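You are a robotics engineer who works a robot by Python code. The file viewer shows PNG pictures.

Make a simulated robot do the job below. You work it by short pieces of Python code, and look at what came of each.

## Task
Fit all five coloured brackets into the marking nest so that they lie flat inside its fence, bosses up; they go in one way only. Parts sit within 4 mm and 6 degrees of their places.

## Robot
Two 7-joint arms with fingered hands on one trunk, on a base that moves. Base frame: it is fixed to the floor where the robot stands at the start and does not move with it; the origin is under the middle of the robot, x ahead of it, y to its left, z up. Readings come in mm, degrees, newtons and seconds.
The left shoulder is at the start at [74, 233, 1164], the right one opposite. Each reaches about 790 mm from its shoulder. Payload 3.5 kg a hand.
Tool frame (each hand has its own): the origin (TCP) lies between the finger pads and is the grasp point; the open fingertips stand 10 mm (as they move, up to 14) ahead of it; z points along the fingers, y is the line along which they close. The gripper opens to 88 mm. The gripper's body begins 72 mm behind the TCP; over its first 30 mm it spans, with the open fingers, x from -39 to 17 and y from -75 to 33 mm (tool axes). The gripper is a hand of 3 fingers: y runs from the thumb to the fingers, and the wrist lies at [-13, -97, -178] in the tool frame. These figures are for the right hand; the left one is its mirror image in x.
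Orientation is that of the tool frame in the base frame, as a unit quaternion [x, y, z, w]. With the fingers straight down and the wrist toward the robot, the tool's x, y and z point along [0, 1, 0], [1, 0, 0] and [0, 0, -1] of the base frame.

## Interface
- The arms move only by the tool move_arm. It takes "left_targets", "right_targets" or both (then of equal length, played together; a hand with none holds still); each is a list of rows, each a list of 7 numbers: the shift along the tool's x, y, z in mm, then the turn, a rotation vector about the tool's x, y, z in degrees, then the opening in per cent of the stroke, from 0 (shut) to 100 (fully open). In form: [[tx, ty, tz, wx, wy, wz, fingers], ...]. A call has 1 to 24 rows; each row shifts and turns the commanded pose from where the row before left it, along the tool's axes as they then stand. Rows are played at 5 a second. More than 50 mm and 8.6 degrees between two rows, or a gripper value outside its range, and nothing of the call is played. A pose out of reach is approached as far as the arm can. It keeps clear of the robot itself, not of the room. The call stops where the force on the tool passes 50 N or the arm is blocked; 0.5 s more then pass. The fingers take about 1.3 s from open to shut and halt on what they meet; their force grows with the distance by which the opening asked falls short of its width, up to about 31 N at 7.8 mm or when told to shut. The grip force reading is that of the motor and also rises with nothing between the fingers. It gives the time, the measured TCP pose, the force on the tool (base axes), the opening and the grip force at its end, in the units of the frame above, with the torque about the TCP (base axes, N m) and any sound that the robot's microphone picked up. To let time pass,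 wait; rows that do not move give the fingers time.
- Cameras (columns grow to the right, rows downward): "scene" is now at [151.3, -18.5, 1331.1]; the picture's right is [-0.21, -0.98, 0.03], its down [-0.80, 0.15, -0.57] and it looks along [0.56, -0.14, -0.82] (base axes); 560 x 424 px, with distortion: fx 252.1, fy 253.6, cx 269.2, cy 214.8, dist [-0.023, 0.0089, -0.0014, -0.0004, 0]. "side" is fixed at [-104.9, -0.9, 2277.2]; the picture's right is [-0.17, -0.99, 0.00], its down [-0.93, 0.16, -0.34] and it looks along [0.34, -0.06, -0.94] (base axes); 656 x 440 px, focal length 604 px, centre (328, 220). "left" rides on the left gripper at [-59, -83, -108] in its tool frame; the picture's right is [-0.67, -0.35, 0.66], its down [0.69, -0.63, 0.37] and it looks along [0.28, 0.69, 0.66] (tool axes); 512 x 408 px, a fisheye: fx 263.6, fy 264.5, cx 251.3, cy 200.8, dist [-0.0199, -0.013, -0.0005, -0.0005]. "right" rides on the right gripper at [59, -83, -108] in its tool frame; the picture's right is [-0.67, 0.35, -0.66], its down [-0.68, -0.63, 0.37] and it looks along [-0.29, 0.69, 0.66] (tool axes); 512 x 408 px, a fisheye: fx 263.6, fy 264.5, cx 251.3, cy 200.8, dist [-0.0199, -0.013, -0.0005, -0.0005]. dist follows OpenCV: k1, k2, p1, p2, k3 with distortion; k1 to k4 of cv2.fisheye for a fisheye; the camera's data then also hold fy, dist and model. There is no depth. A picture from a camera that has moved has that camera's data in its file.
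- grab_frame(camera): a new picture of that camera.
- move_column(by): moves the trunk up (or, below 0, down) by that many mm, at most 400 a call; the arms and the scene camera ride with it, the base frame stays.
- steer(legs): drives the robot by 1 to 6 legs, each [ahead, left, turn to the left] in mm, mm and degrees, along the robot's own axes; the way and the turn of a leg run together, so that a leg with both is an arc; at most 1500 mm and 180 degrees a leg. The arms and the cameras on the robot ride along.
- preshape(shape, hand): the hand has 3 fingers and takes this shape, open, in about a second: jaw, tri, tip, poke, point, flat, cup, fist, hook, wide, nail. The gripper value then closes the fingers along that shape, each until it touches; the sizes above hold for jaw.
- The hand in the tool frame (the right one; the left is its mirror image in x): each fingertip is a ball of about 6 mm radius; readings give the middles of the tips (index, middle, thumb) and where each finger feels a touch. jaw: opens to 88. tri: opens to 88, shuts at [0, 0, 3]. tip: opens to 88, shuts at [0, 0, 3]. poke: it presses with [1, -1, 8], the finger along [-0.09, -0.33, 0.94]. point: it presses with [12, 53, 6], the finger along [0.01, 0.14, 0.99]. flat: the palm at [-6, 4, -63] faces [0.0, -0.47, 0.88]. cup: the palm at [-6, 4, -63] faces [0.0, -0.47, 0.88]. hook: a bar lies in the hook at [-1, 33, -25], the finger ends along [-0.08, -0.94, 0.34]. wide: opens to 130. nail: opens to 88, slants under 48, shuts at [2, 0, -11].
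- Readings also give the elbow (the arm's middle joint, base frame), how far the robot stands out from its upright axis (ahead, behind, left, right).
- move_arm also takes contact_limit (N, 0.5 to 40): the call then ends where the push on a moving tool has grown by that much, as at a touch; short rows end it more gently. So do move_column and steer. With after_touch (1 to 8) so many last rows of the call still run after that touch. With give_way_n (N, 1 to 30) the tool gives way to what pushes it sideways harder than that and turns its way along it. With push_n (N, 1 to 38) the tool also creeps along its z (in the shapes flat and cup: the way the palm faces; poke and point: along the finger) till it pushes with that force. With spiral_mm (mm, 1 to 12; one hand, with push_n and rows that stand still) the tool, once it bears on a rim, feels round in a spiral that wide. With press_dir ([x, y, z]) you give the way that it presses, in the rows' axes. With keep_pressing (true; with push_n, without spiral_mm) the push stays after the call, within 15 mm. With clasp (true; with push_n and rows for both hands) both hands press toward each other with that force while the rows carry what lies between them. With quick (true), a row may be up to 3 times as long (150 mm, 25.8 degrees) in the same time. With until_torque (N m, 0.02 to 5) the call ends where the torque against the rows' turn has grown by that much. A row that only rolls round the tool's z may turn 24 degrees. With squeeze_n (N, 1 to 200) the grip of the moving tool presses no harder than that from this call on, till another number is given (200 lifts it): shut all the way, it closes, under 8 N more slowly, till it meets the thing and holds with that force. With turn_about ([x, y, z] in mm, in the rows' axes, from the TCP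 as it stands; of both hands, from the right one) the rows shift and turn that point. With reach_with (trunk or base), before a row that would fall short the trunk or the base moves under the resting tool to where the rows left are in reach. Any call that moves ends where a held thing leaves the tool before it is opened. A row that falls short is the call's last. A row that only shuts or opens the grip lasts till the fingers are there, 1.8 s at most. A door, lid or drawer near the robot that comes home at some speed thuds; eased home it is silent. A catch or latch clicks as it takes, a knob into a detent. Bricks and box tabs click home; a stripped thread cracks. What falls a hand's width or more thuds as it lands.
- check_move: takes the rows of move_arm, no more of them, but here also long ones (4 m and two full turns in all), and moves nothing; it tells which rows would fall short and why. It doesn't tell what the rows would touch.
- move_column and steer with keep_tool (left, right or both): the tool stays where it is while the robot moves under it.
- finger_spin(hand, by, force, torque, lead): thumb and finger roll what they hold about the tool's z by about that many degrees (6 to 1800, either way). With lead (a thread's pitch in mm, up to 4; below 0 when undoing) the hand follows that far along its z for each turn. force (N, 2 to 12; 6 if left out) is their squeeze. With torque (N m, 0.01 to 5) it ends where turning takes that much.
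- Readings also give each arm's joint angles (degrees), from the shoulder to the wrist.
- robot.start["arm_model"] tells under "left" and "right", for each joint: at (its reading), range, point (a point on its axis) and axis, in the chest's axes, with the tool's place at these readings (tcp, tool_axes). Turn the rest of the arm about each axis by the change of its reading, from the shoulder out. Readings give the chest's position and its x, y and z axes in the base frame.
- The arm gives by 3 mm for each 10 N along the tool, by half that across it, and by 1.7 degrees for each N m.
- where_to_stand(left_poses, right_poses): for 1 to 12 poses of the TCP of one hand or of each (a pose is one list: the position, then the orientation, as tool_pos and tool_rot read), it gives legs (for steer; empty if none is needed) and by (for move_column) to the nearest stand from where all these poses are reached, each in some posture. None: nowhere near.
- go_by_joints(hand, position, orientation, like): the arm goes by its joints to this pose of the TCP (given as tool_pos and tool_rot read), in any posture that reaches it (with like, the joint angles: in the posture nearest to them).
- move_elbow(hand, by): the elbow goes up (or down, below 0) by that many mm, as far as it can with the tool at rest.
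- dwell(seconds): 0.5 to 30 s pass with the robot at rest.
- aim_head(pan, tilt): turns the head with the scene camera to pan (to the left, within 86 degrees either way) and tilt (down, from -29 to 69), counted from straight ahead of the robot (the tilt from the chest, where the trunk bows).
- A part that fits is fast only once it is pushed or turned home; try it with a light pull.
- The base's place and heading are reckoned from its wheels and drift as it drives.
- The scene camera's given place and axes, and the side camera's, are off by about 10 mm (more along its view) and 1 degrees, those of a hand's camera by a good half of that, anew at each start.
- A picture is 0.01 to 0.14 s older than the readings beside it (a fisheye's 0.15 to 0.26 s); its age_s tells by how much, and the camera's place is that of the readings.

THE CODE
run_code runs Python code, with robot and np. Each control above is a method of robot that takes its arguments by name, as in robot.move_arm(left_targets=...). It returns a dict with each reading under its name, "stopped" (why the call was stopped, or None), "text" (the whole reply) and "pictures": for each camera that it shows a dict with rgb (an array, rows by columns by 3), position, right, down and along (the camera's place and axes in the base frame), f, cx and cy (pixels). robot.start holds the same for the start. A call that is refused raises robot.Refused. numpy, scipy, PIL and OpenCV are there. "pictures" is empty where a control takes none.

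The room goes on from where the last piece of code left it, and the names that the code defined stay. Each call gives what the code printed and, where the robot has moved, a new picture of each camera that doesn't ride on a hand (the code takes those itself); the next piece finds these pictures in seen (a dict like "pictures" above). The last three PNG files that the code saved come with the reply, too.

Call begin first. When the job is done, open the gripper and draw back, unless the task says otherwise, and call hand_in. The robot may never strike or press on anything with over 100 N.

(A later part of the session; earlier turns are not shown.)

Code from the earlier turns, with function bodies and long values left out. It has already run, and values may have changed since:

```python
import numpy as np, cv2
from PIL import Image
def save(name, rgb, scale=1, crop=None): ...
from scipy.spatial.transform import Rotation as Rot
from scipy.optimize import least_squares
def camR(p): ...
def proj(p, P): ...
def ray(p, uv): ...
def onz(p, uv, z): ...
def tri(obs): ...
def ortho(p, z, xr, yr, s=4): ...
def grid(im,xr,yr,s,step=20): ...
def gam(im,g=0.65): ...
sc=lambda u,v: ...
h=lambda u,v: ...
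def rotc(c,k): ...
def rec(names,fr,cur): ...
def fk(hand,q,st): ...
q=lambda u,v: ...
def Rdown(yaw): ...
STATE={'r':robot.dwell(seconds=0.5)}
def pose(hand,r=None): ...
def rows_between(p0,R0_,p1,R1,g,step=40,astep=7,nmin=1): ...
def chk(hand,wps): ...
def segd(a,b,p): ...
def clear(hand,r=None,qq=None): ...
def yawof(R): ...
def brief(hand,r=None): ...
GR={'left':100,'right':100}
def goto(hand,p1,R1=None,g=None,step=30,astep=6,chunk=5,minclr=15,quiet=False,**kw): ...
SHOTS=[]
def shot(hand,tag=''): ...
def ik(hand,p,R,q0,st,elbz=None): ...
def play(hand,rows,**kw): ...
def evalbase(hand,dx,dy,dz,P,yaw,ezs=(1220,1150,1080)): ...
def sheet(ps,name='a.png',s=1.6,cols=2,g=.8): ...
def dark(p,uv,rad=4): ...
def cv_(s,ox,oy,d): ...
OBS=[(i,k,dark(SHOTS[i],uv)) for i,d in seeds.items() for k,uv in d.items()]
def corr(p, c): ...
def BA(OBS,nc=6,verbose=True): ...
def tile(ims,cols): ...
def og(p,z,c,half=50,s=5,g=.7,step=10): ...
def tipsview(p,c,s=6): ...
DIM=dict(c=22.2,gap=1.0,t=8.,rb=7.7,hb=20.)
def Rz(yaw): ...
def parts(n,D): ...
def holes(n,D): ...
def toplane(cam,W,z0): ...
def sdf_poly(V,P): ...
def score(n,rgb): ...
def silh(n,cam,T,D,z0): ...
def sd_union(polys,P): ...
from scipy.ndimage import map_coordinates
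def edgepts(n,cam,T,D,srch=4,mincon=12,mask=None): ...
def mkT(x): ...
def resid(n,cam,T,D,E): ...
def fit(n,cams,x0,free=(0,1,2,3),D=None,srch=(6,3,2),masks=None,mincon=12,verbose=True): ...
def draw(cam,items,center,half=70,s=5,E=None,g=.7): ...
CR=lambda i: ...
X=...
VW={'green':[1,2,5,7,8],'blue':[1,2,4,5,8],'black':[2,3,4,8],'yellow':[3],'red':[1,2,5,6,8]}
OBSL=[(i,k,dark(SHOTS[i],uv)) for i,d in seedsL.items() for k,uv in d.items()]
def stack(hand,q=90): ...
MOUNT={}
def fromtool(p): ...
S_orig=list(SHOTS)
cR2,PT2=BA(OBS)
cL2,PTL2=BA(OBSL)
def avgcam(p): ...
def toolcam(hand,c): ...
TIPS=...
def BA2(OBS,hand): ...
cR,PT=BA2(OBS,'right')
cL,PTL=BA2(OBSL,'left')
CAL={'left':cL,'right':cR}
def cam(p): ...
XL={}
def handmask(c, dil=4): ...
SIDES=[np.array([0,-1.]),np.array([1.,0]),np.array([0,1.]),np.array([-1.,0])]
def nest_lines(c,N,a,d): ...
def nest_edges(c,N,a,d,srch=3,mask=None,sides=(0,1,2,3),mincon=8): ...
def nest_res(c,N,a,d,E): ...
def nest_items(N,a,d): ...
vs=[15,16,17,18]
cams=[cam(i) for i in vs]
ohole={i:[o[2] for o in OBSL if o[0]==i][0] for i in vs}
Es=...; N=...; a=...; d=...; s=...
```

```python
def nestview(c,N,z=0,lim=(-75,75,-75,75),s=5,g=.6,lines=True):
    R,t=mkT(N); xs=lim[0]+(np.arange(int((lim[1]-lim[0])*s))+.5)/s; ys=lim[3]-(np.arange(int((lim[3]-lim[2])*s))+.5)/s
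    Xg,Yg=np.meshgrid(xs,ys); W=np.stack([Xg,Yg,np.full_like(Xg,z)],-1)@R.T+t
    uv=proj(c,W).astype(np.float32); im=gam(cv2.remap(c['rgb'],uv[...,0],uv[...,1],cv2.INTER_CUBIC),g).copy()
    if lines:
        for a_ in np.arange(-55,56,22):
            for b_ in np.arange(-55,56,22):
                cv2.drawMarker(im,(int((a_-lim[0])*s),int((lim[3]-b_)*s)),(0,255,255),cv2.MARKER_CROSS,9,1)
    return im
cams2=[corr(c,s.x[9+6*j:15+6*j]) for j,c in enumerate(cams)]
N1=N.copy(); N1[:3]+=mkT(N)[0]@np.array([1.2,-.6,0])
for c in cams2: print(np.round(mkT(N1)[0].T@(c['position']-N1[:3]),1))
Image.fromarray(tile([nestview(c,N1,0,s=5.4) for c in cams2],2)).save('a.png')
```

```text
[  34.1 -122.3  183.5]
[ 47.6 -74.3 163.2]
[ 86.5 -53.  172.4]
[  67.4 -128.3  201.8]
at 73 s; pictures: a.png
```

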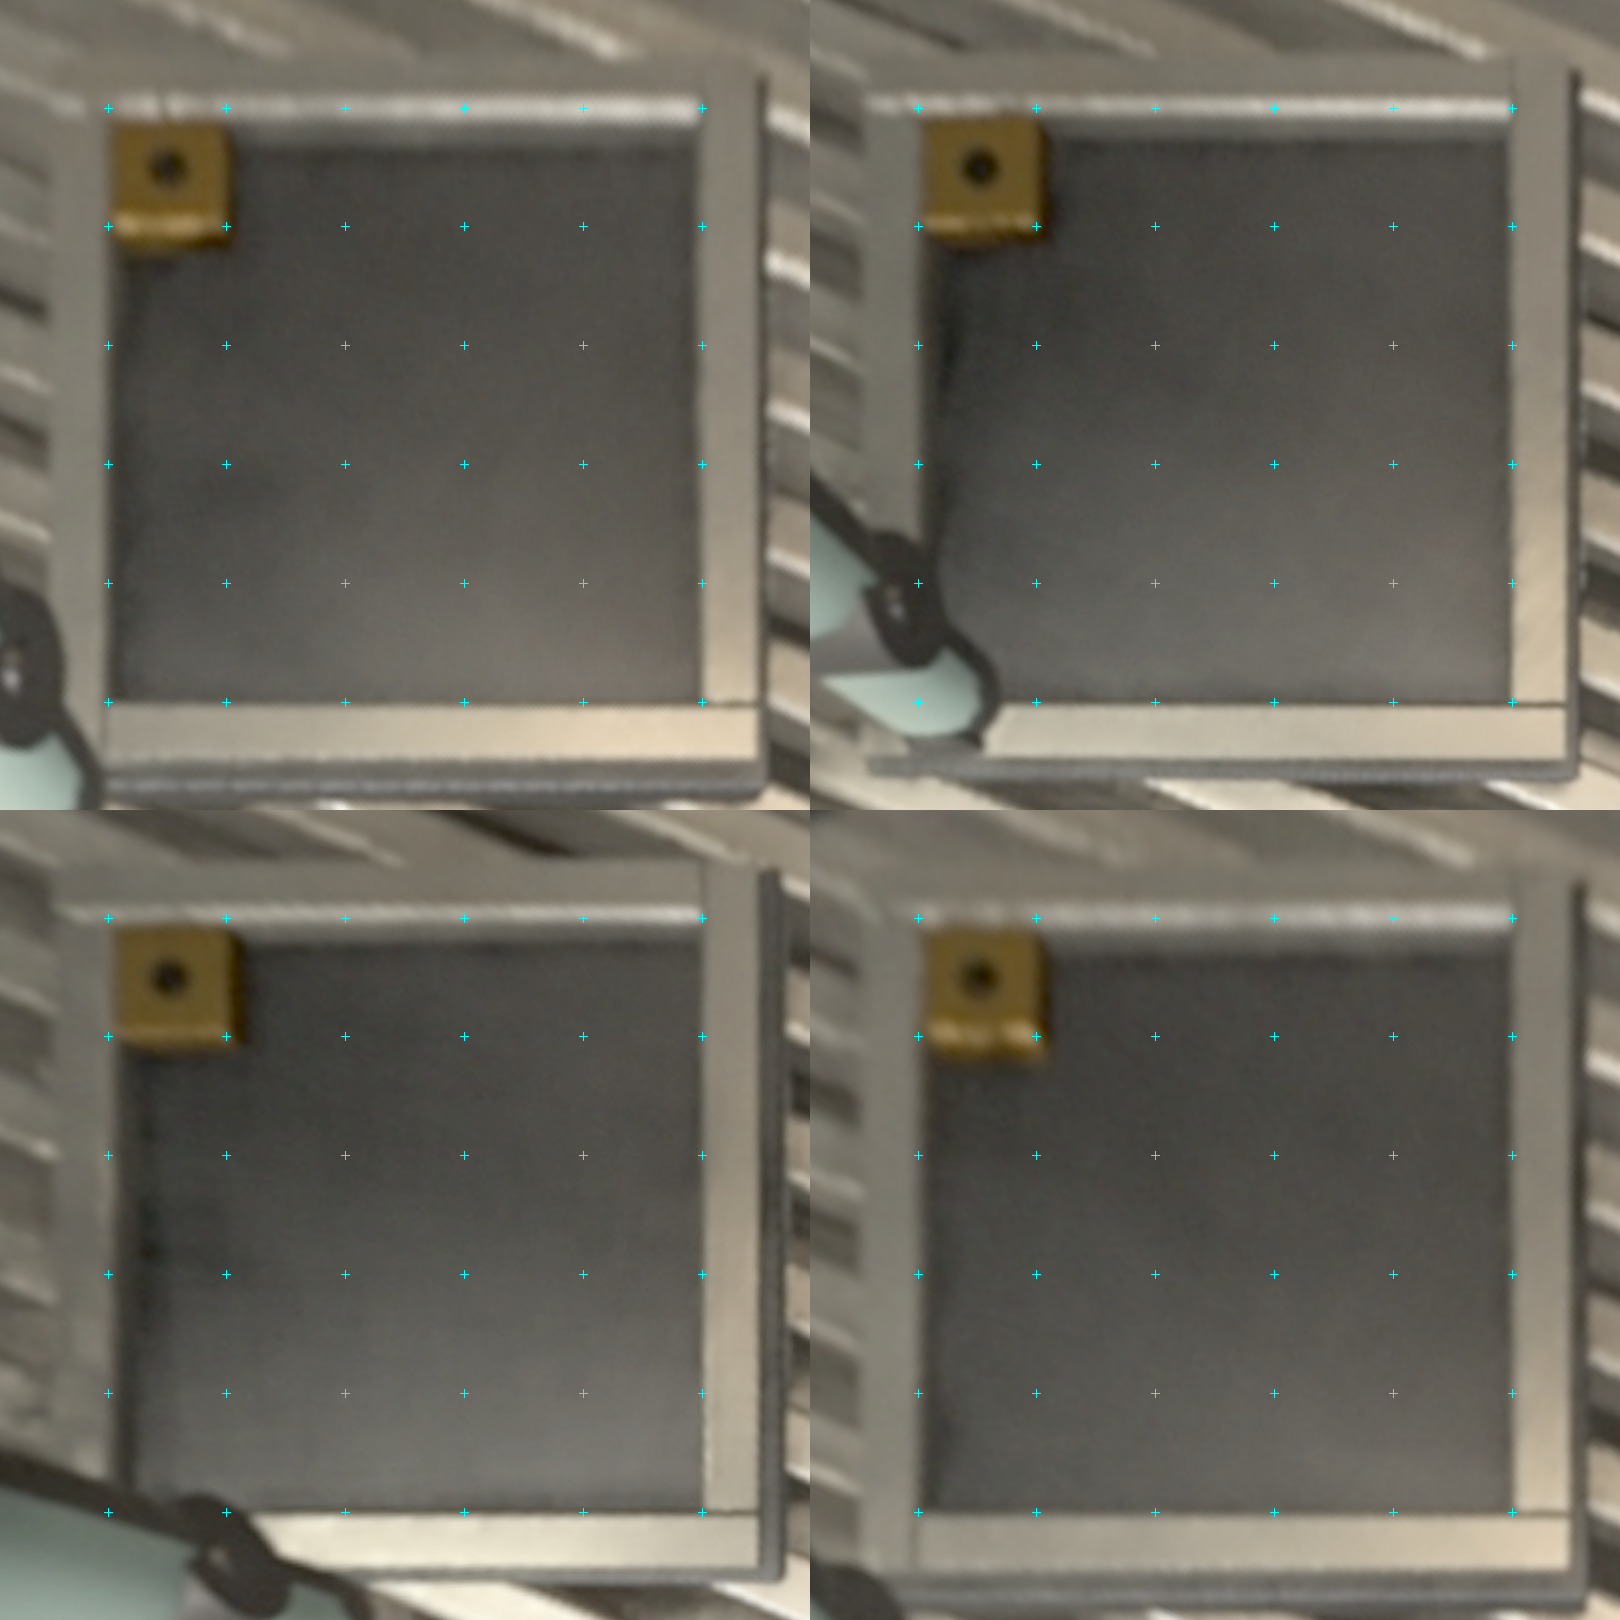

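```python
NEST=N1.copy(); NA=55.3; ND=7.5; print(NEST)
DIM.update(c=22.0,gap=1.0,t=8.,rb=7.8,hb=20.)
goto('left',(480,100,1030),0,chunk=4)
goto('left',(544.5,-57.5,1000),-26,chunk=4)
def grip(hand,g,n=1,**kw):
    GR[hand]=g; return play(hand,[[0,0,0,0,0,0,g]]*n,**kw)
for g in (60,30,18,42):
    r=grip('left',g); print(g,r['left_gripper_width'],r['left_fingertips'])
p=shot('left','red hover'); c=cam(p)
x,Es=fit('red',[c],[544.5,-57.5,929.5,-36.7],free=(0,1,3),masks=[handmask(c)])
x2,Es=fit('red',[c],x,masks=[handmask(c)])
Image.fromarray(np.hstack([cv2.resize(gam(p['rgb']),None,fx=2,fy=2),draw(c,[('red',mkT(x))],x[:3],102,4,Es[0][0])])).save('a.png')
print(c['tp'],yawof(c['tR']))
```

```text
[545.94424206 249.34715555 941.70118762  14.28094064]
left t 74.9 p [ 477.3   98.3 1028.8] yaw 0.0 z [ 0.     0.003 -1.   ] F [-0.1, -0.8, -0.2] w 87.9 gf 0.0 elb [239.4, 358.4, 1147.8] clr 101 stop None
left t 77.2 p [547.4 -56.2 999.8] yaw -26.0 z [-0.003  0.001 -1.   ] F [-1.1, 0.7, 0.0] w 87.9 gf 0.1 elb [263.2, 206.0, 1137.4] clr 214 stop None
60 52.5 [[-4.8, 31.5, 2.2], [9.1, 31.6, 3.0], [-0.1, -32.0, 2.3]]
30 24.4 [[-4.9, 16.7, 2.9], [9.8, 19.4, 1.9], [-0.1, -16.9, 1.9]]
18 14.1 [[-5.1, 13.1, 2.1], [8.8, 13.3, 3.1], [0.1, -12.4, 2.0]]
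42 34.4 [[-5.3, 25.4, 4.2], [8.8, 23.8, 4.2], [0.5, -24.9, 2.6]]
red [543.89 -58.6  929.5  -36.81] n 224 mad 0.21 mean -0.19
red [544.29 -58.46 928.6  -36.83] n 224 mad 0.19 mean -0.06
[ 546.74221149  -56.75028652 1000.35713165] -25.92658825421204
at 83 s; pictures: scene, side, a.png
```

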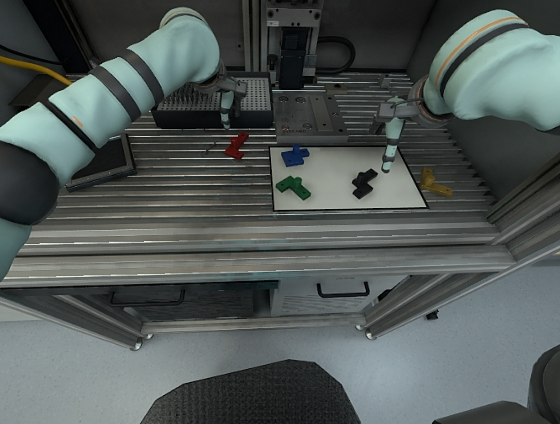

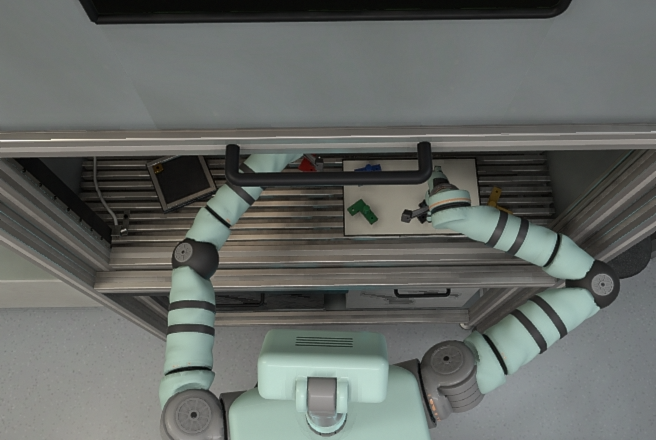

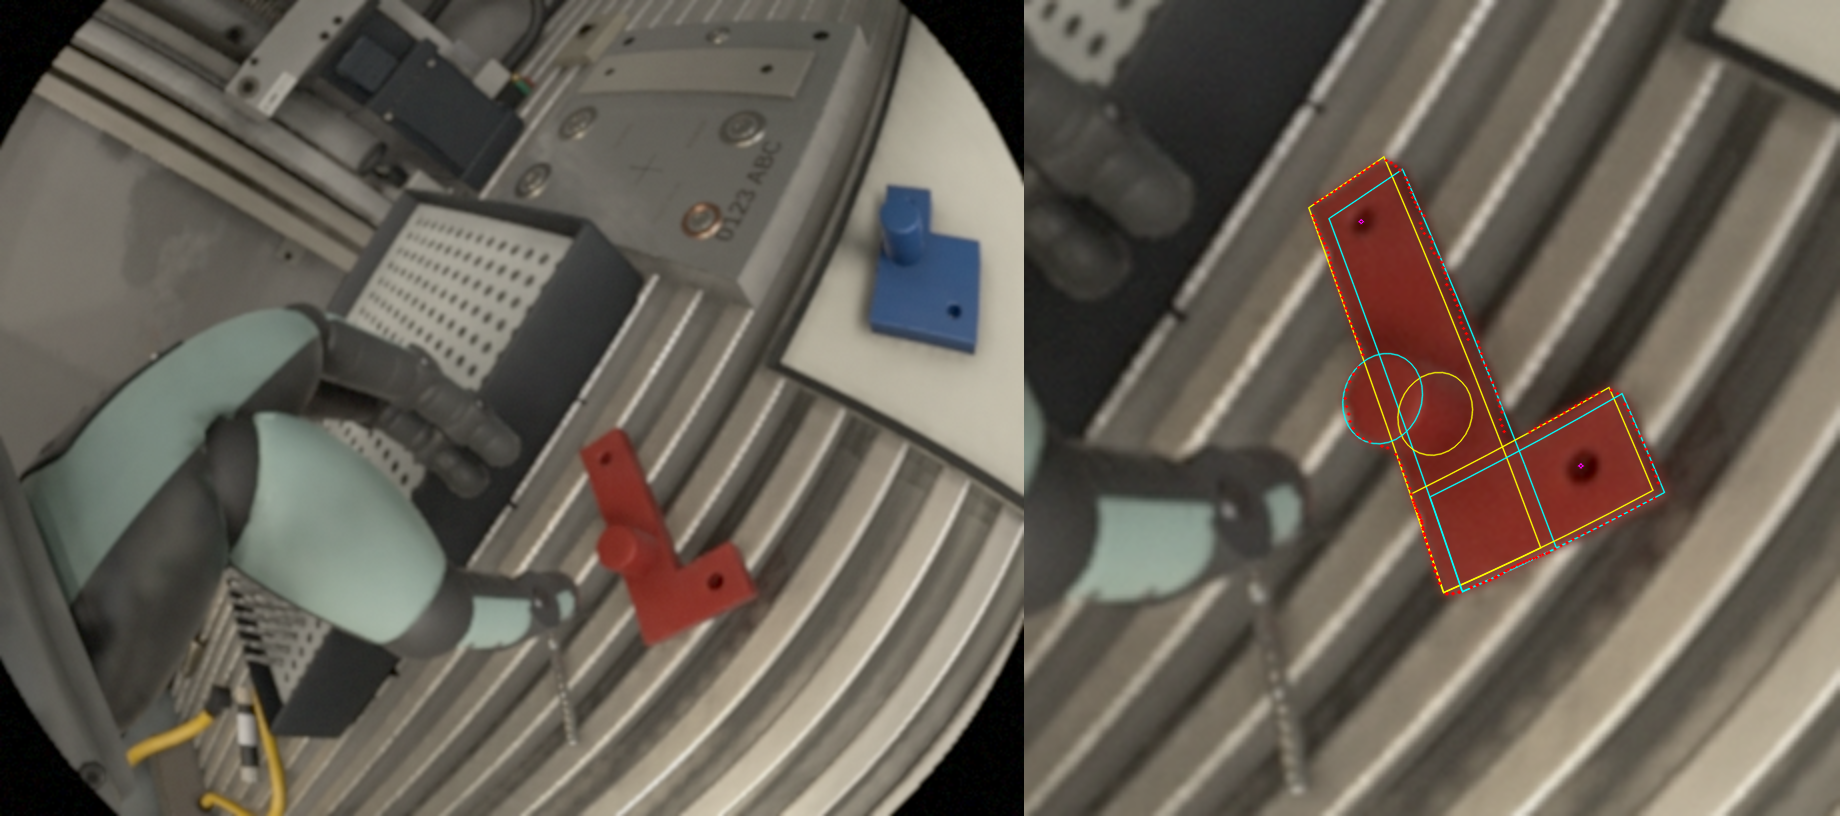

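```python
def rel(hand,d=(0,0,0),rv=(0,0,0),n=None,g=None,R=None,step=20,astep=6,tail=0,**kw):
    # shift d and turn rv (deg), both in base axes, about the TCP
    if g is not None: GR[hand]=g
    p,R0_=pose(hand); R0_=R0_ if R is None else R
    R1=Rot.from_rotvec(np.radians(rv)).as_matrix()@R0_
    rows=rows_between(p,R0_,p+np.array(d,float),R1,GR[hand],step,astep,n or 1)+[[0,0,0,0,0,0,GR[hand]]]*tail
    return play(hand,rows,**kw)
BOSSX={'left':2.0,'right':-2.0}
def look(hand,n,x0,free=(0,1,2,3),show='a.png',**kw):
    p=shot(hand,n); c=cam(p)
    x,Es=fit(n,[c],x0,free=free,masks=[handmask(c)] if n!='green' else None,**kw)
    print('  tool',np.round(c['tp'],1),'yaw %.1f'%yawof(c['tR']),'z',np.round(c['tR'][:,2],3),' boss foot in tool',np.round(c['tR'].T@(x[:3]-c['tp']),1))
    if show: Image.fromarray(np.hstack([cv2.resize(gam(p['rgb']),None,fx=2,fy=2),draw(c,[(n,mkT(x))],x[:3],102,4,Es[0][0])])).save(show)
    return x,c
def align(hand,x,c,dz,yaw=None,**kw):
    R1=Rdown(yawof(c['tR']) if yaw is None else yaw)
    tgt=np.array(x[:3])-R1@np.array([BOSSX[hand],0,0])+[0,0,dz]
    rv=np.degrees(Rot.from_matrix(R1@c['tR'].T).as_rotvec())
    print('  move',np.round(tgt-c['tp'],1),np.round(rv,2))
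    return rel(hand,tgt-c['tp'],rv,**kw)
align('left',x2,c,38,-26)
x,c=look('left','red',x2)
```

```text
move [ -3.3  -3.5 -33.8] [-0.05 -0.05 -0.07]
red [544.38 -58.58 929.92 -37.03] n 199 mad 0.26 mean 0.10
  tool [542.8 -60.9 966.7] yaw -26.2 z [-0.004 -0.006 -1.   ]  boss foot in tool [ 3.   0.4 36.7]
at 85 s; pictures: scene, side, a.png
```

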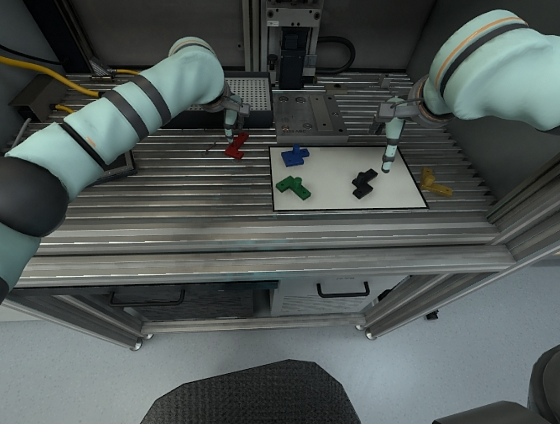

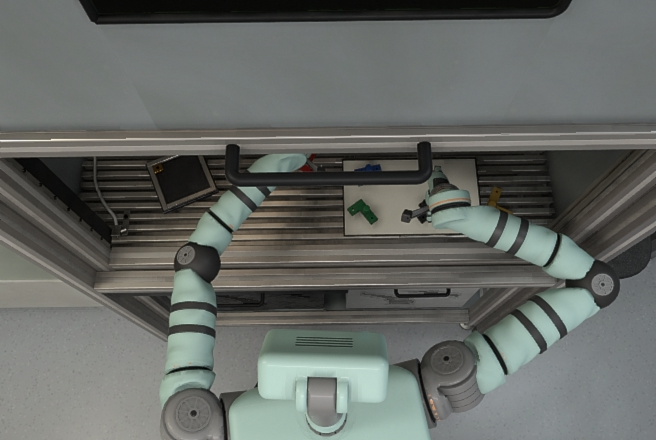

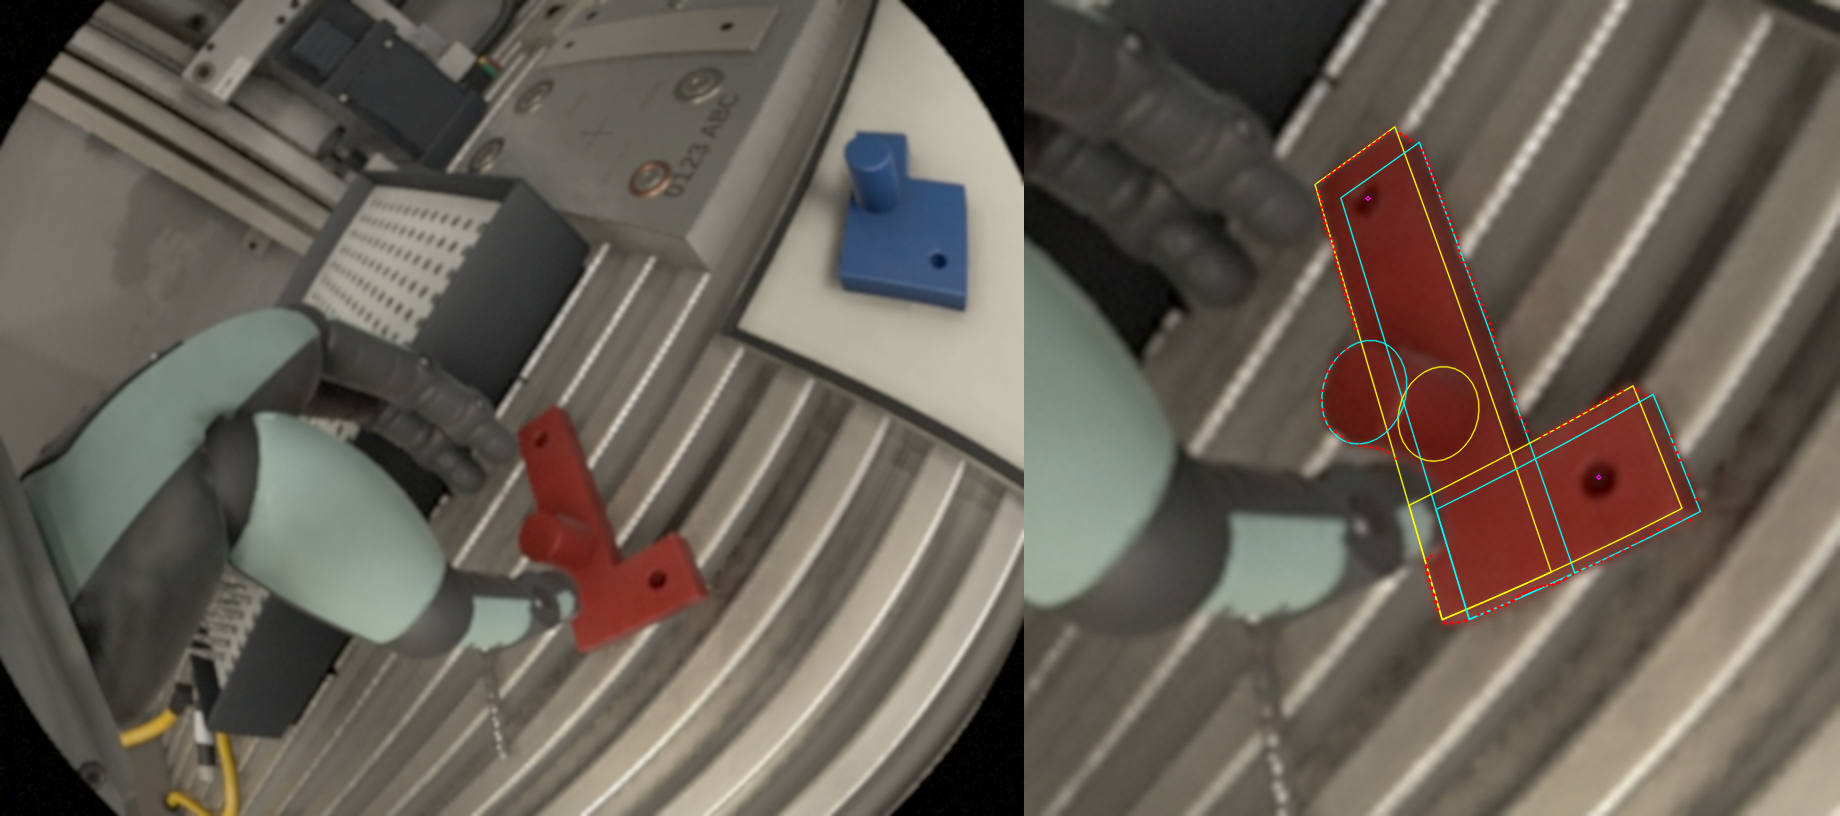

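```python
x[2]=929.3
align('left',x,c,17,-26,contact_limit=3); brief('left')
r=rel('left',(0,0,-12),n=12,contact_limit=2); brief('left'); print(r['text'])
x,c=look('left','red',x)
```

```text
move [  0.7   0.5 -20.4] [ 0.36 -0.21  0.23]
left t 85.8 p [545.  -61.6 945. ] yaw -25.7 z [ 0.004  0.005 -1.   ] F [0.0, -0.1, 0.7] w 34.4 gf 0.1 elb [258.9, 202.6, 1107.5] clr 217 stop None
    ["stopped in row 8 (left hand): the force on the tool changed by as much as was asked; the commanded pose now lies on the row's line, as far along as the tool got"]
left t 87.9 p [542.3 -58.6 939. ] yaw -25.7 z [ 0.004  0.005 -1.   ] F [1.1, -0.3, 0.4] w 36.0 gf 0.1 elb [262.2, 203.6, 1103.6] clr 215 stop stopped in row 8 (left hand): the force on the tool changed by as much as was asked; the commanded pose now lies on the row's line, as far along as the tool got
clock: 87.9
left_tool_pos: [542.3, -58.6, 939.0]
left_tool_rot: [0.847, 0.532, 0.003, -0.001]
left_ft_force: [1.1, -0.3, 0.4]
left_moment: [0.0, 0.01, 0.02]
left_gripper_width: 36.0
left_finger_force: 0.1
left_shape: jaw
left_fingertips: [[-5.3, 25.4, 4.2], [9.2, 25.8, 4.3], [0.5, -24.9, 2.6]]
left_joint angles: [86.0, 15.2, -56.9, 54.1, 73.1, -73.4, 50.2]
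left_elbow: [262.2, 203.6, 1103.6]
right_tool_pos: [348.9, -301.7, 1047.7]
right_tool_rot: [0.791, 0.612, 0.0, -0.002]
right_ft_force: [-0.1, -0.2, 0.1]
right_moment: [-0.01, 0.01, 0.0]
right_gripper_width: 87.6
right_finger_force: 0.2
right_shape: jaw
right_fingertips: [[4.9, 49.5, 2.1], [-8.7, 49.9, 3.1], [-0.4, -50.5, 1.1]]
right_joint angles: [65.8, 90.5, -42.1, 129.9, 99.2, -99.8, 103.9]
right_elbow: [73.9, -515.7, 1199.7]
left joints allow a turn about the tool's z of: [40.0, -50.0]
trunk travel left (down, up): [-227.0, 228.0]
robot x, y, heading: [-109.6, -0.2, -0.0]
stands out: [708.0, 241.0, 300.0, 582.0]
chest position: [-94.2, -2.2, 1150.1]
chest axes: [[0.9899, 0.0009, -0.1415], [-0.0007, 1.0, 0.0014], [0.1415, -0.0013, 0.9899]]
head pan, tilt: [-12.0, 47.0]
stopped in row 8 (left hand): the force on the tool changed by as much as was asked; the commanded pose now lies on the row's line, as far along as the tool got
red [542.44 -58.77 930.42 -36.97] n 179 mad 0.24 mean 0.09
  tool [542.1 -59.6 940.2] yaw -25.8 z [ 0.004  0.004 -1.   ]  boss foot in tool [ 0.9 -0.1  9.7]
at 88 s; pictures: scene, side, a.png
```

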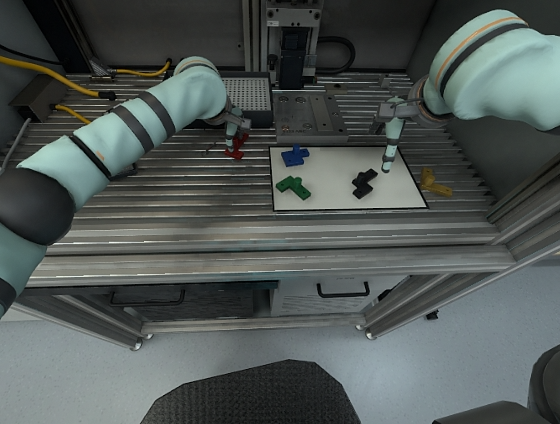

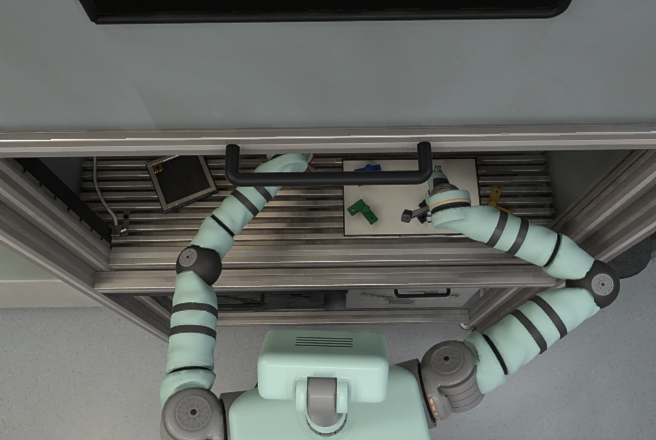

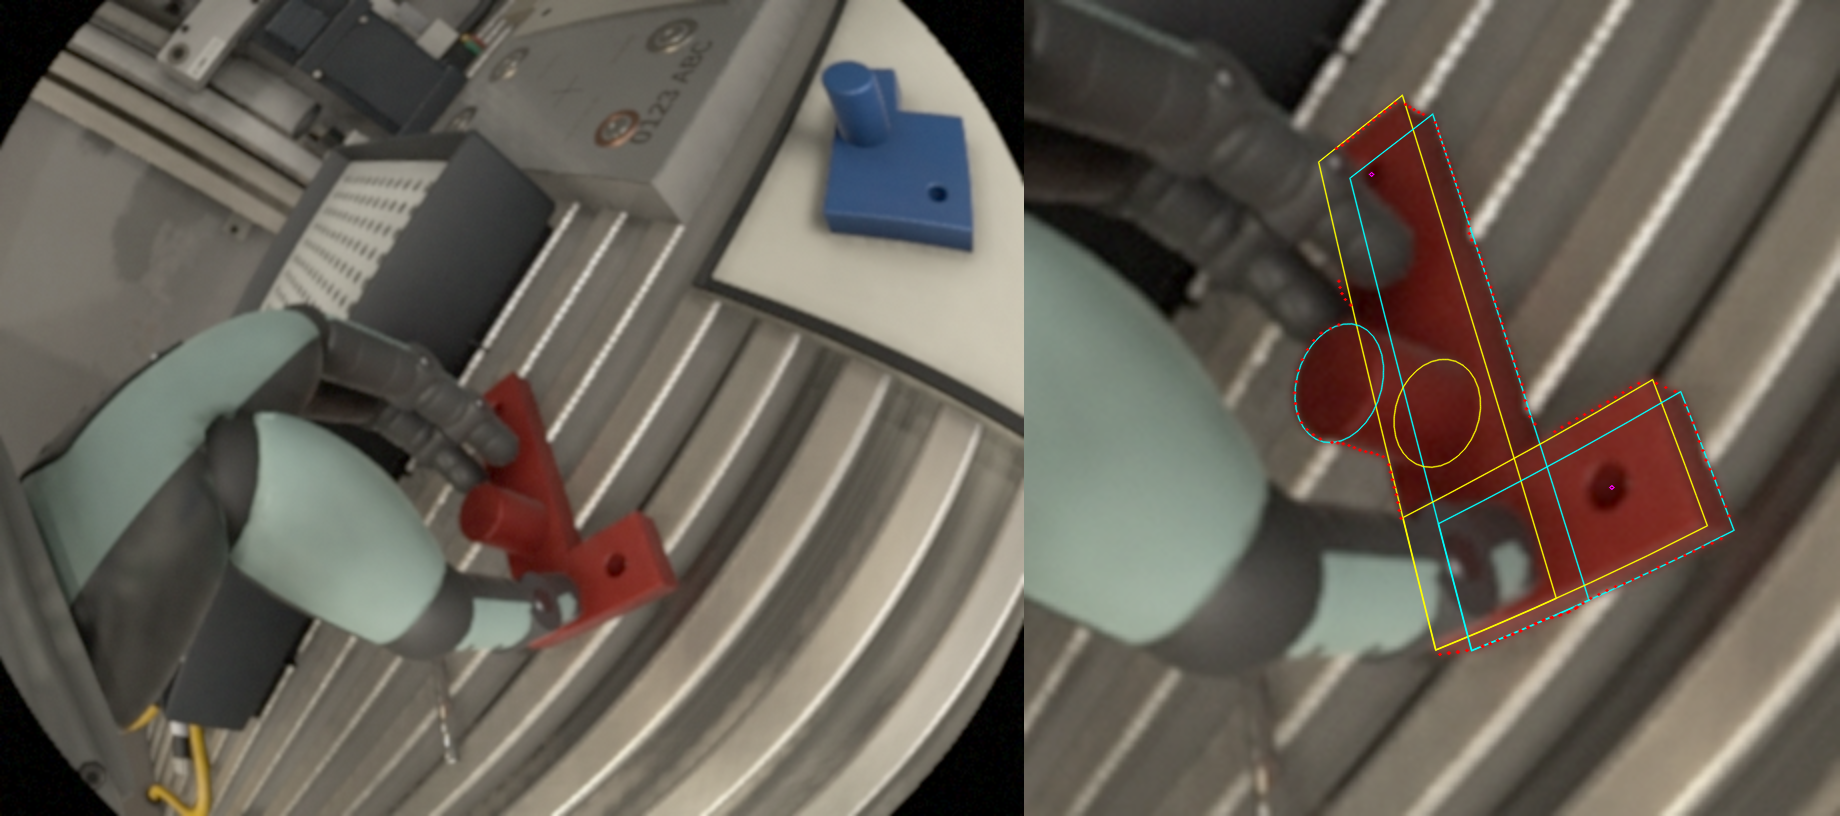

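```python
play('left',[[-0.8,0,-3,0,0,0,GR['left']]])
r=grip('left',24); 
r=grip('left',0,squeeze_n=14); brief('left'); print([l for l in r['text'].split('\n') if l.startswith('left')])
x,c=look('left','red',x,show=None)
rel('left',(0,0,25),n=4); brief('left')
x0=np.r_[x[:2],x[2]+25,x[3],0,0]
x,c=look('left','red',x0,free=(0,1,2,3,4,5))
```

```text
left t 91.0 p [542.7 -59.4 944.1] yaw -25.8 z [ 0.005  0.003 -1.   ] F [-0.7, -0.5, 0.8] w 11.1 gf 7.1 elb [259.2, 199.2, 1104.7] clr 216 stop None
['left_tool_pos: [542.7, -59.4, 944.1]', 'left_tool_rot: [0.847, 0.531, 0.003, 0.0]', 'left_ft_force: [-0.7, -0.5, 0.8]', 'left_mean force: [0.16, 0.13, 0.12]', 'left_moment: [-0.02, 0.01, -0.03]', 'left_gripper_width: 11.1', 'left_finger_force: 7.1', 'left_shape: jaw', 'left_fingertips: [[-4.9, 6.5, 3.8], [8.5, 11.7, 2.6], [-0.4, -15.4, 1.7]]', 'left_touch: [[-1.3, 4.1, 3.7], -, [2.1, -8.8, 1.9]]', 'left_joint angles: [86.4, 15.1, -56.7, 54.1, 73.3, -73.8, 50.5]', 'left_elbow: [259.2, 199.2, 1104.7]', "left joints allow a turn about the tool's z of: [40.0, -50.0]"]
red [543.32 -55.92 930.87 -33.98] n 181 mad 0.21 mean 0.12
  tool [542.3 -60.4 943.3] yaw -25.8 z [ 0.005  0.003 -1.   ]  boss foot in tool [ 4.4 -1.  12.4]
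left t 92.8 p [541.8 -62.1 968.7] yaw -25.7 z [ 0.005  0.003 -1.   ] F [-0.6, 0.3, -1.2] w 7.9 gf 14.2 elb [261.2, 203.9, 1116.1] clr 215 stop None
red [542.93 -57.27 957.45 -30.6   -1.75   6.45] n 174 mad 0.17 mean 0.07
  tool [542.4 -62.4 968.7] yaw -25.8 z [ 0.005  0.002 -1.   ]  boss foot in tool [ 4.8 -1.8 11.2]
at 93 s; pictures: scene, side, a.png
```

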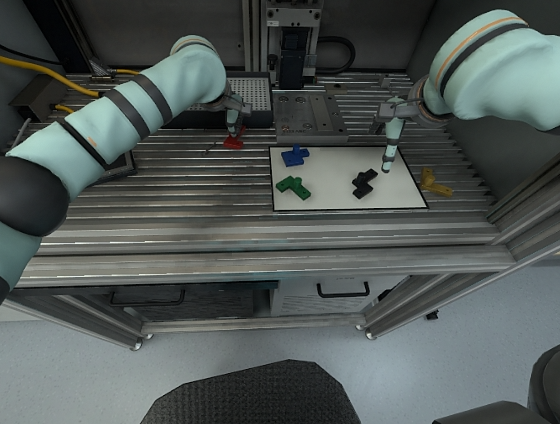

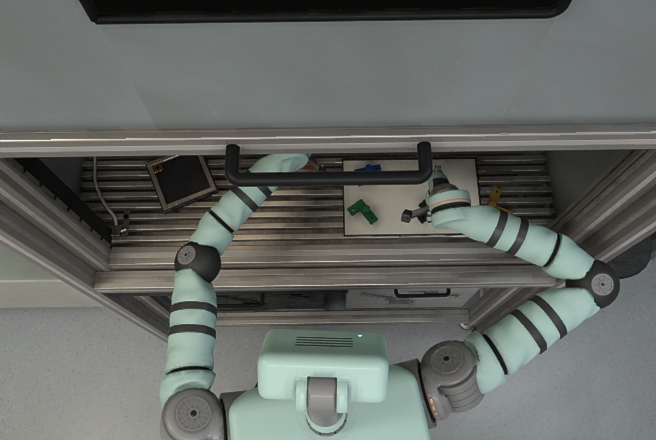

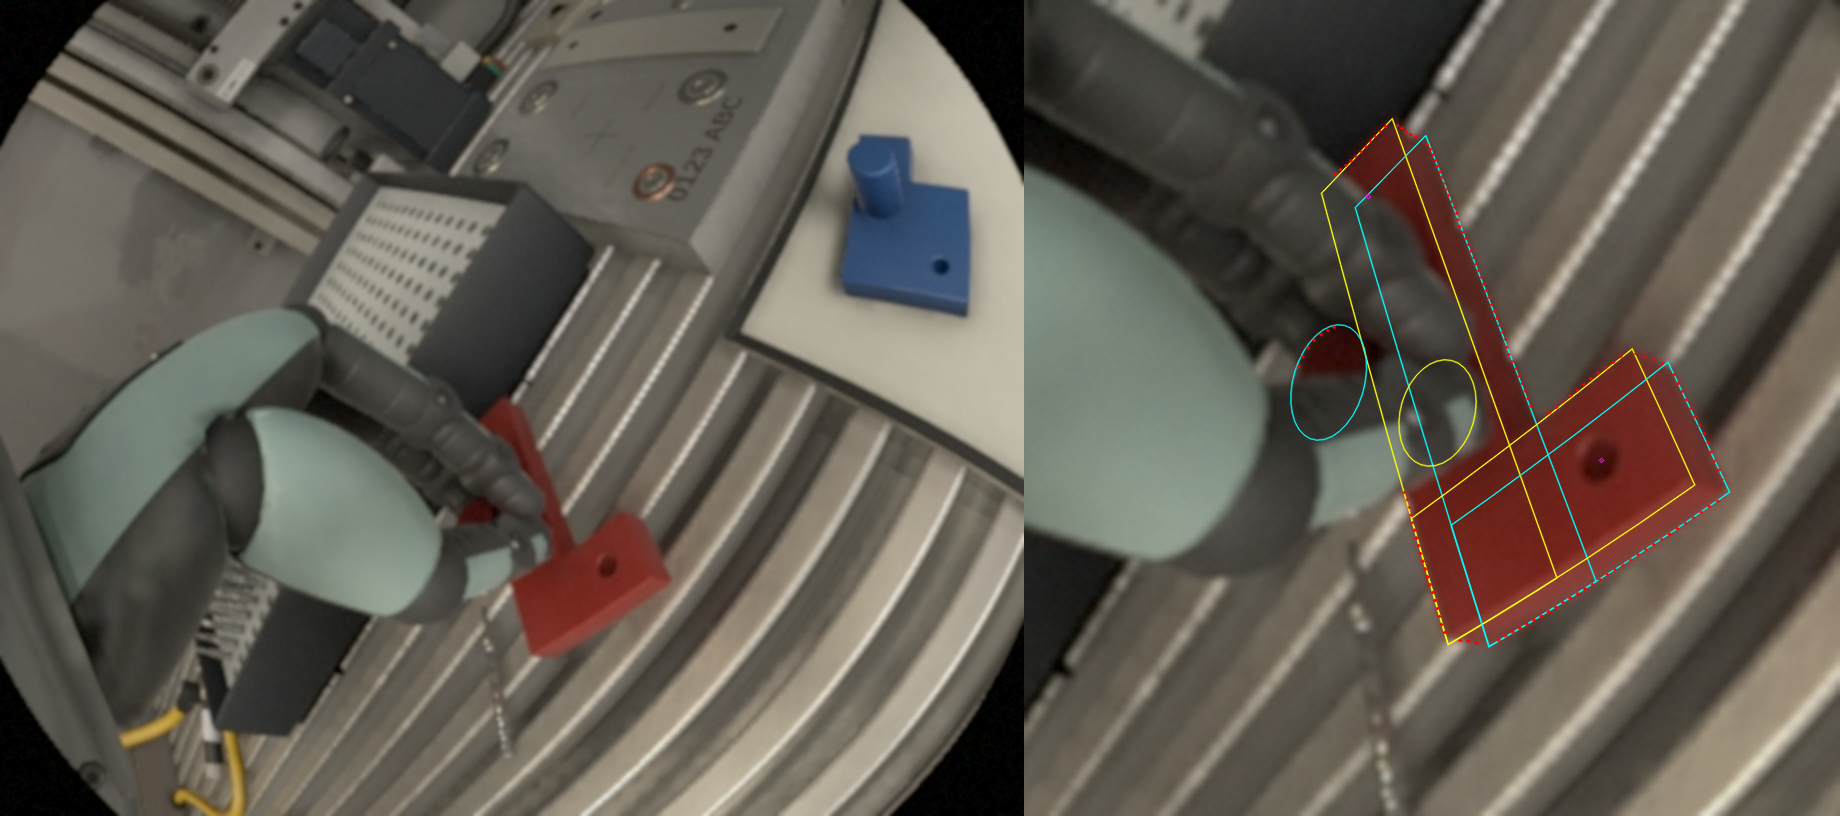

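```python
print([l for l in STATE['r']['text'].split('\n') if l.startswith('left')])
rel('left',(0,0,-16),n=3)
r=rel('left',(0,0,-12),n=12,contact_limit=3); brief('left')
grip('left',14); grip('left',22); grip('left',42)
rel('left',(0,0,45),n=4); brief('left')
x,c=look('left','red',[543,-57,929.5,-31],srch=(8,4,2))
for sh in ('tri','tip','jaw'):
    r=robot.preshape(shape=sh,hand='left'); print(sh,r['left_gripper_width'],r['left_fingertips'])
    for g in (45,30,22,16,10,0):
        r=grip('left',g); print('  ',g,r['left_gripper_width'],r['left_finger_force'],r['left_fingertips'])
grip('left',42)
```

```text
['left_tool_pos: [541.9, -62.0, 968.4]', 'left_tool_rot: [0.847, 0.532, 0.003, 0.0]', 'left_ft_force: [0.4, -0.6, -0.3]', 'left_mean force: [0.02, 0.23, -0.41]', 'left_moment: [0.04, 0.0, -0.01]', 'left_gripper_width: 5.8', 'left_finger_force: 14.3', 'left_shape: jaw', 'left_fingertips: [[-5.6, 2.3, 1.9], [10.8, 12.1, 3.9], [-1.5, -8.0, 1.5]]', 'left_touch: [[-2.5, 0.1, 1.4], [8.0, 8.4, 5.0], [0.7, -4.6, 2.3]]', 'left_joint angles: [88.4, 15.8, -55.4, 54.8, 75.5, -76.9, 51.2]', 'left_elbow: [261.2, 203.9, 1116.1]']
    ['stopped in row 4 (left hand): the held thing left the tool; the commanded pose is now the measured one']
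left t 95.5 p [543.1 -61.  951.2] yaw -25.7 z [ 0.005  0.003 -1.   ] F [0.0, 0.4, -0.6] w 3.3 gf 14.4 elb [259.4, 204.8, 1109.8] clr 216 stop stopped in row 4 (left hand): the held thing left the tool; the commanded pose is now the measured one
left t 99.2 p [543.3 -60.8 996.2] yaw -25.8 z [ 0.005  0.003 -1.   ] F [0.0, 0.0, 0.1] w 34.6 gf 0.0 elb [262.6, 203.1, 1130.9] clr 214 stop None
red [542.01 -57.48 937.21 -25.02] n 51 mad 0.41 mean -0.03
  tool [543.6 -60.9 996.1] yaw -25.8 z [ 0.005  0.004 -1.   ]  boss foot in tool [ 2.1 -3.  58.9]
tri 81.9 [[-7.0, 49.4, 1.4], [8.2, 48.9, 3.9], [-0.2, -49.0, 1.0]]
   45 35.1 0.1 [[-7.0, 25.9, 4.1], [8.3, 24.6, 2.8], [0.2, -20.9, 1.8]]
   30 25.4 0.0 [[-7.3, 18.2, 2.8], [8.3, 18.0, 3.0], [0.4, -19.2, 1.4]]
   22 20.0 0.1 [[-7.0, 14.9, 2.2], [6.9, 14.0, 3.9], [0.2, -9.6, 1.0]]
   16 15.0 0.0 [[-7.1, 13.0, 3.7], [6.6, 12.7, 3.1], [-0.1, -13.2, 1.8]]
   10 10.9 0.0 [[-7.0, 7.4, 3.4], [7.3, 9.1, 1.8], [-0.2, -9.0, 0.5]]
   0 0.0 14.5 [[-6.8, 2.4, 2.8], [7.4, 3.5, 1.5], [0.7, -1.4, 0.7]]
tip 78.4 [[-1.1, 45.3, 3.3], [8.1, -3.0, -39.1], [-0.1, -48.1, 1.6]]
   45 37.1 0.0 [[0.6, 25.8, 3.9], [6.9, -3.1, -39.8], [0.5, -25.5, 2.9]]
   30 26.9 0.1 [[0.8, 19.4, 3.1], [6.9, -3.1, -39.8], [0.2, -19.0, 1.9]]
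   22 16.6 0.1 [[-1.3, 9.0, 1.4], [7.4, -2.8, -40.7], [-1.1, -8.8, 0.5]]
   16 14.1 0.0 [[-1.4, 13.0, 3.4], [7.0, -2.8, -39.7], [0.4, -13.4, 1.9]]
   10 8.2 0.1 [[-1.7, 8.6, 2.7], [7.0, -2.8, -39.7], [0.5, -10.4, 2.4]]
   0 0.0 13.8 [[-0.6, 3.4, 3.3], [7.0, -3.5, -40.6], [-0.5, -4.4, 1.7]]
jaw 79.3 [[-4.8, 46.2, 3.0], [8.6, 43.8, 4.0], [0.2, -45.4, 2.2]]
   45 39.0 0.0 [[-4.9, 24.4, 2.9], [9.5, 26.7, 3.3], [0.1, -23.9, 1.7]]
   30 25.2 0.1 [[-5.3, 19.4, 3.4], [8.9, 18.5, 3.5], [0.0, -19.5, 1.7]]
   22 20.4 0.1 [[-5.4, 16.1, 2.6], [9.1, 15.6, 3.8], [-0.5, -16.9, 2.4]]
   16 13.5 0.2 [[-4.8, 10.9, 3.0], [9.2, 12.1, 2.9], [0.1, -10.4, 1.7]]
   10 8.9 0.2 [[-4.8, 10.0, 3.1], [8.7, 9.8, 2.3], [-0.4, -7.6, 1.5]]
   0 0.0 14.1 [[-4.6, 0.8, 3.2], [8.6, 1.8, 2.6], [0.6, -3.3, 3.2]]
at 124 s; pictures: scene, side, a.png
```

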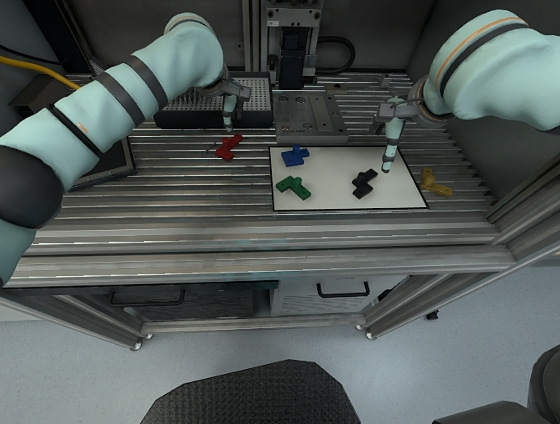

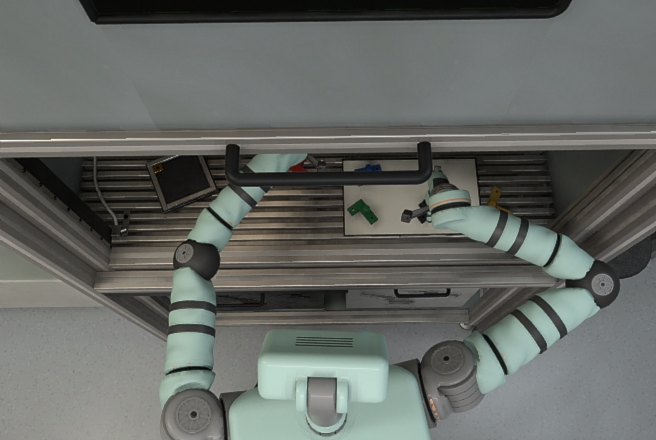

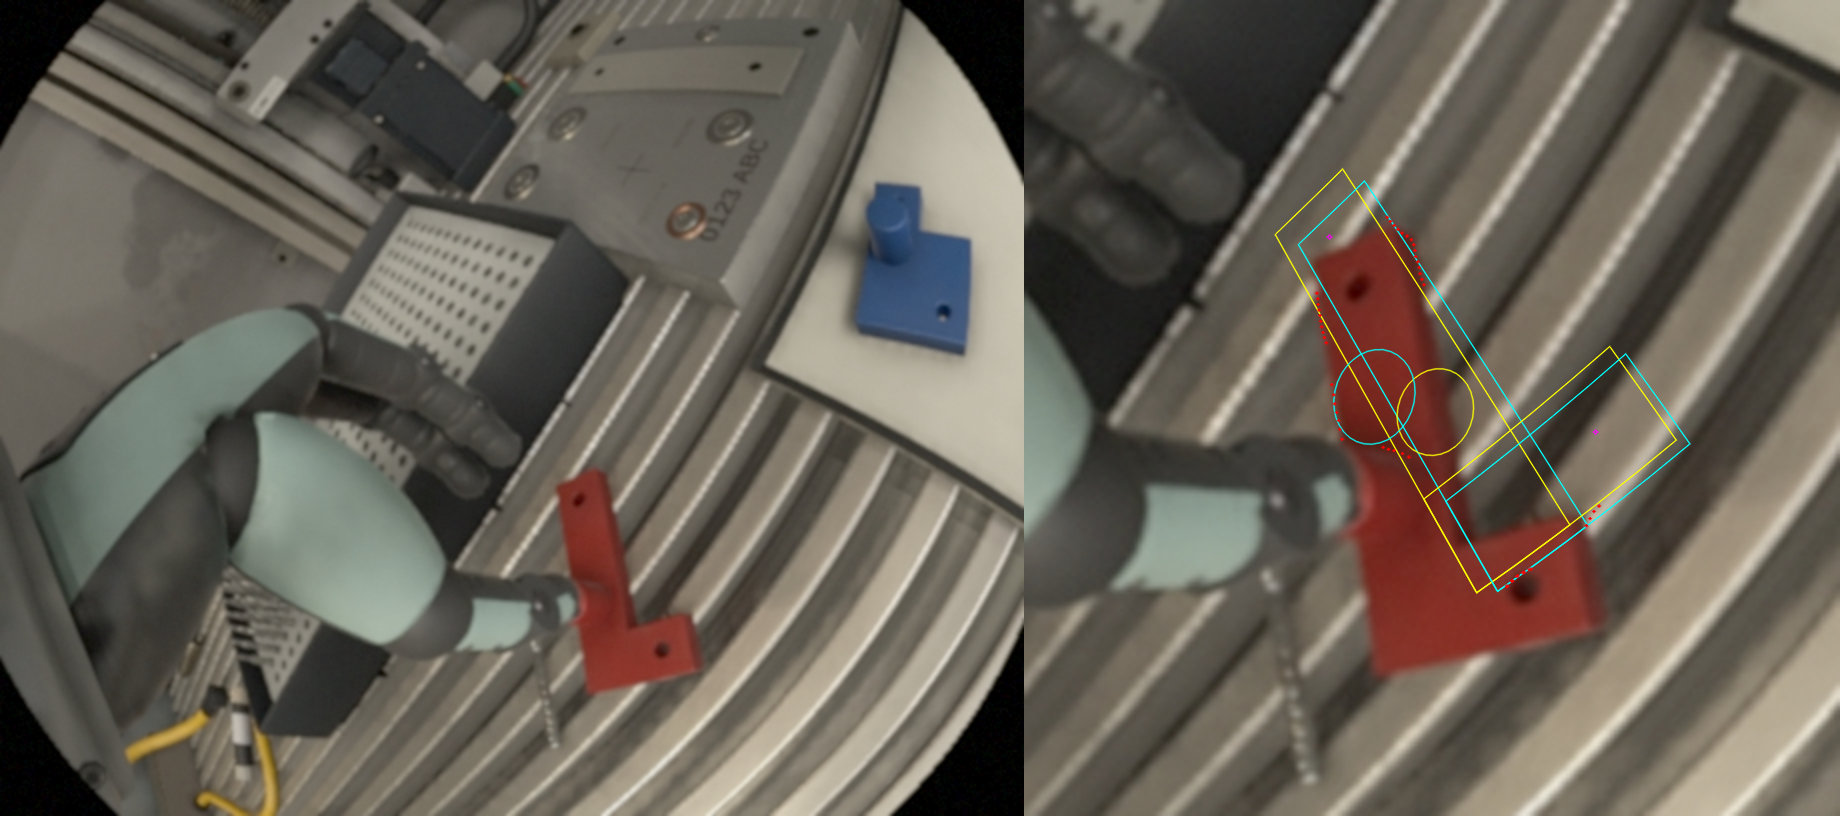

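```python
def cmask(n,rgb):
    f=cv2.GaussianBlur(rgb.astype(np.float32),(0,0),.8)+2; R,G,B=f[...,0],f[...,1],f[...,2]
    if n=='red': return (R>1.9*G)&(R>1.9*B)&(R>25)
    if n=='green': return (G>1.45*R)&(G>1.25*B)
    if n=='blue': return (B>1.5*R)&(B>1.2*G)
    if n=='yellow': return (R>1.8*B)&(G>1.5*B)&(R>40)&(R<1.5*G)
    if n=='black': return f.max(2)<48
def find(n,c,z,near,half=60,yaws=range(0,360,4)):
    xr=(near[0]-half-60,near[0]+half+60); yr=(near[1]-half-60,near[1]+half+60)
    c2=dict(c); c2['rgb']=cmask(n,c['rgb']).astype(np.float32); M=ortho(c2,z-2,xr,yr,1); M=(M-.35).astype(np.float32); best=None
    for yaw in yaws:
        T=np.zeros((121,121),np.float32)
        for p in parts(n,DIM)[:-1]:
            W=p[:4]@Rz(yaw).T; cv2.fillPoly(T,[np.int32(np.round(np.c_[60-W[:,1],60-W[:,0]]))],1.)
        S=cv2.matchTemplate(M,T,cv2.TM_CCORR); _,mx,_,loc=cv2.minMaxLoc(S)
        if best is None or mx>best[0]: best=(mx,xr[1]-(loc[1]+60.5),yr[1]-(loc[0]+60.5),yaw)
    return np.array([best[1],best[2],z,(best[3]+180)%360-180])
r=robot.preshape(shape='tri',hand='left'); STATE['r']=r; grip('left',40)
BOSSX={'left':0.,'right':0.}
c=cam(shot('left')); x=find('red',c,929.5,(543,-50)); print(x)
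x,c=look('left','red',x,free=(0,1,3),show=None)
yaw_pick=x[3]+25-NEST[3]
align('left',x,c,36,yaw_pick)
x,c=look('left','red',x,free=(0,1,3))
```

```text
[543.5 -39.5 929.5 -44. ]
red [544.35 -38.13 929.5  -45.16] n 215 mad 0.29 mean 0.27
  tool [543.6 -60.8 996. ] yaw -25.8 z [ 0.005  0.004 -1.   ]  boss foot in tool [20.4 -9.4 66.6]
  move [  0.8  22.7 -30.5] [-0.19  0.28 -8.66]
red [543.76 -38.48 929.5  -45.17] n 211 mad 0.31 mean 0.07
  tool [544.4 -37.  963.5] yaw -34.5 z [-0.001 -0.001 -1.   ]  boss foot in tool [-1.5  0.3 34. ]
at 129 s; pictures: scene, side, a.png
```

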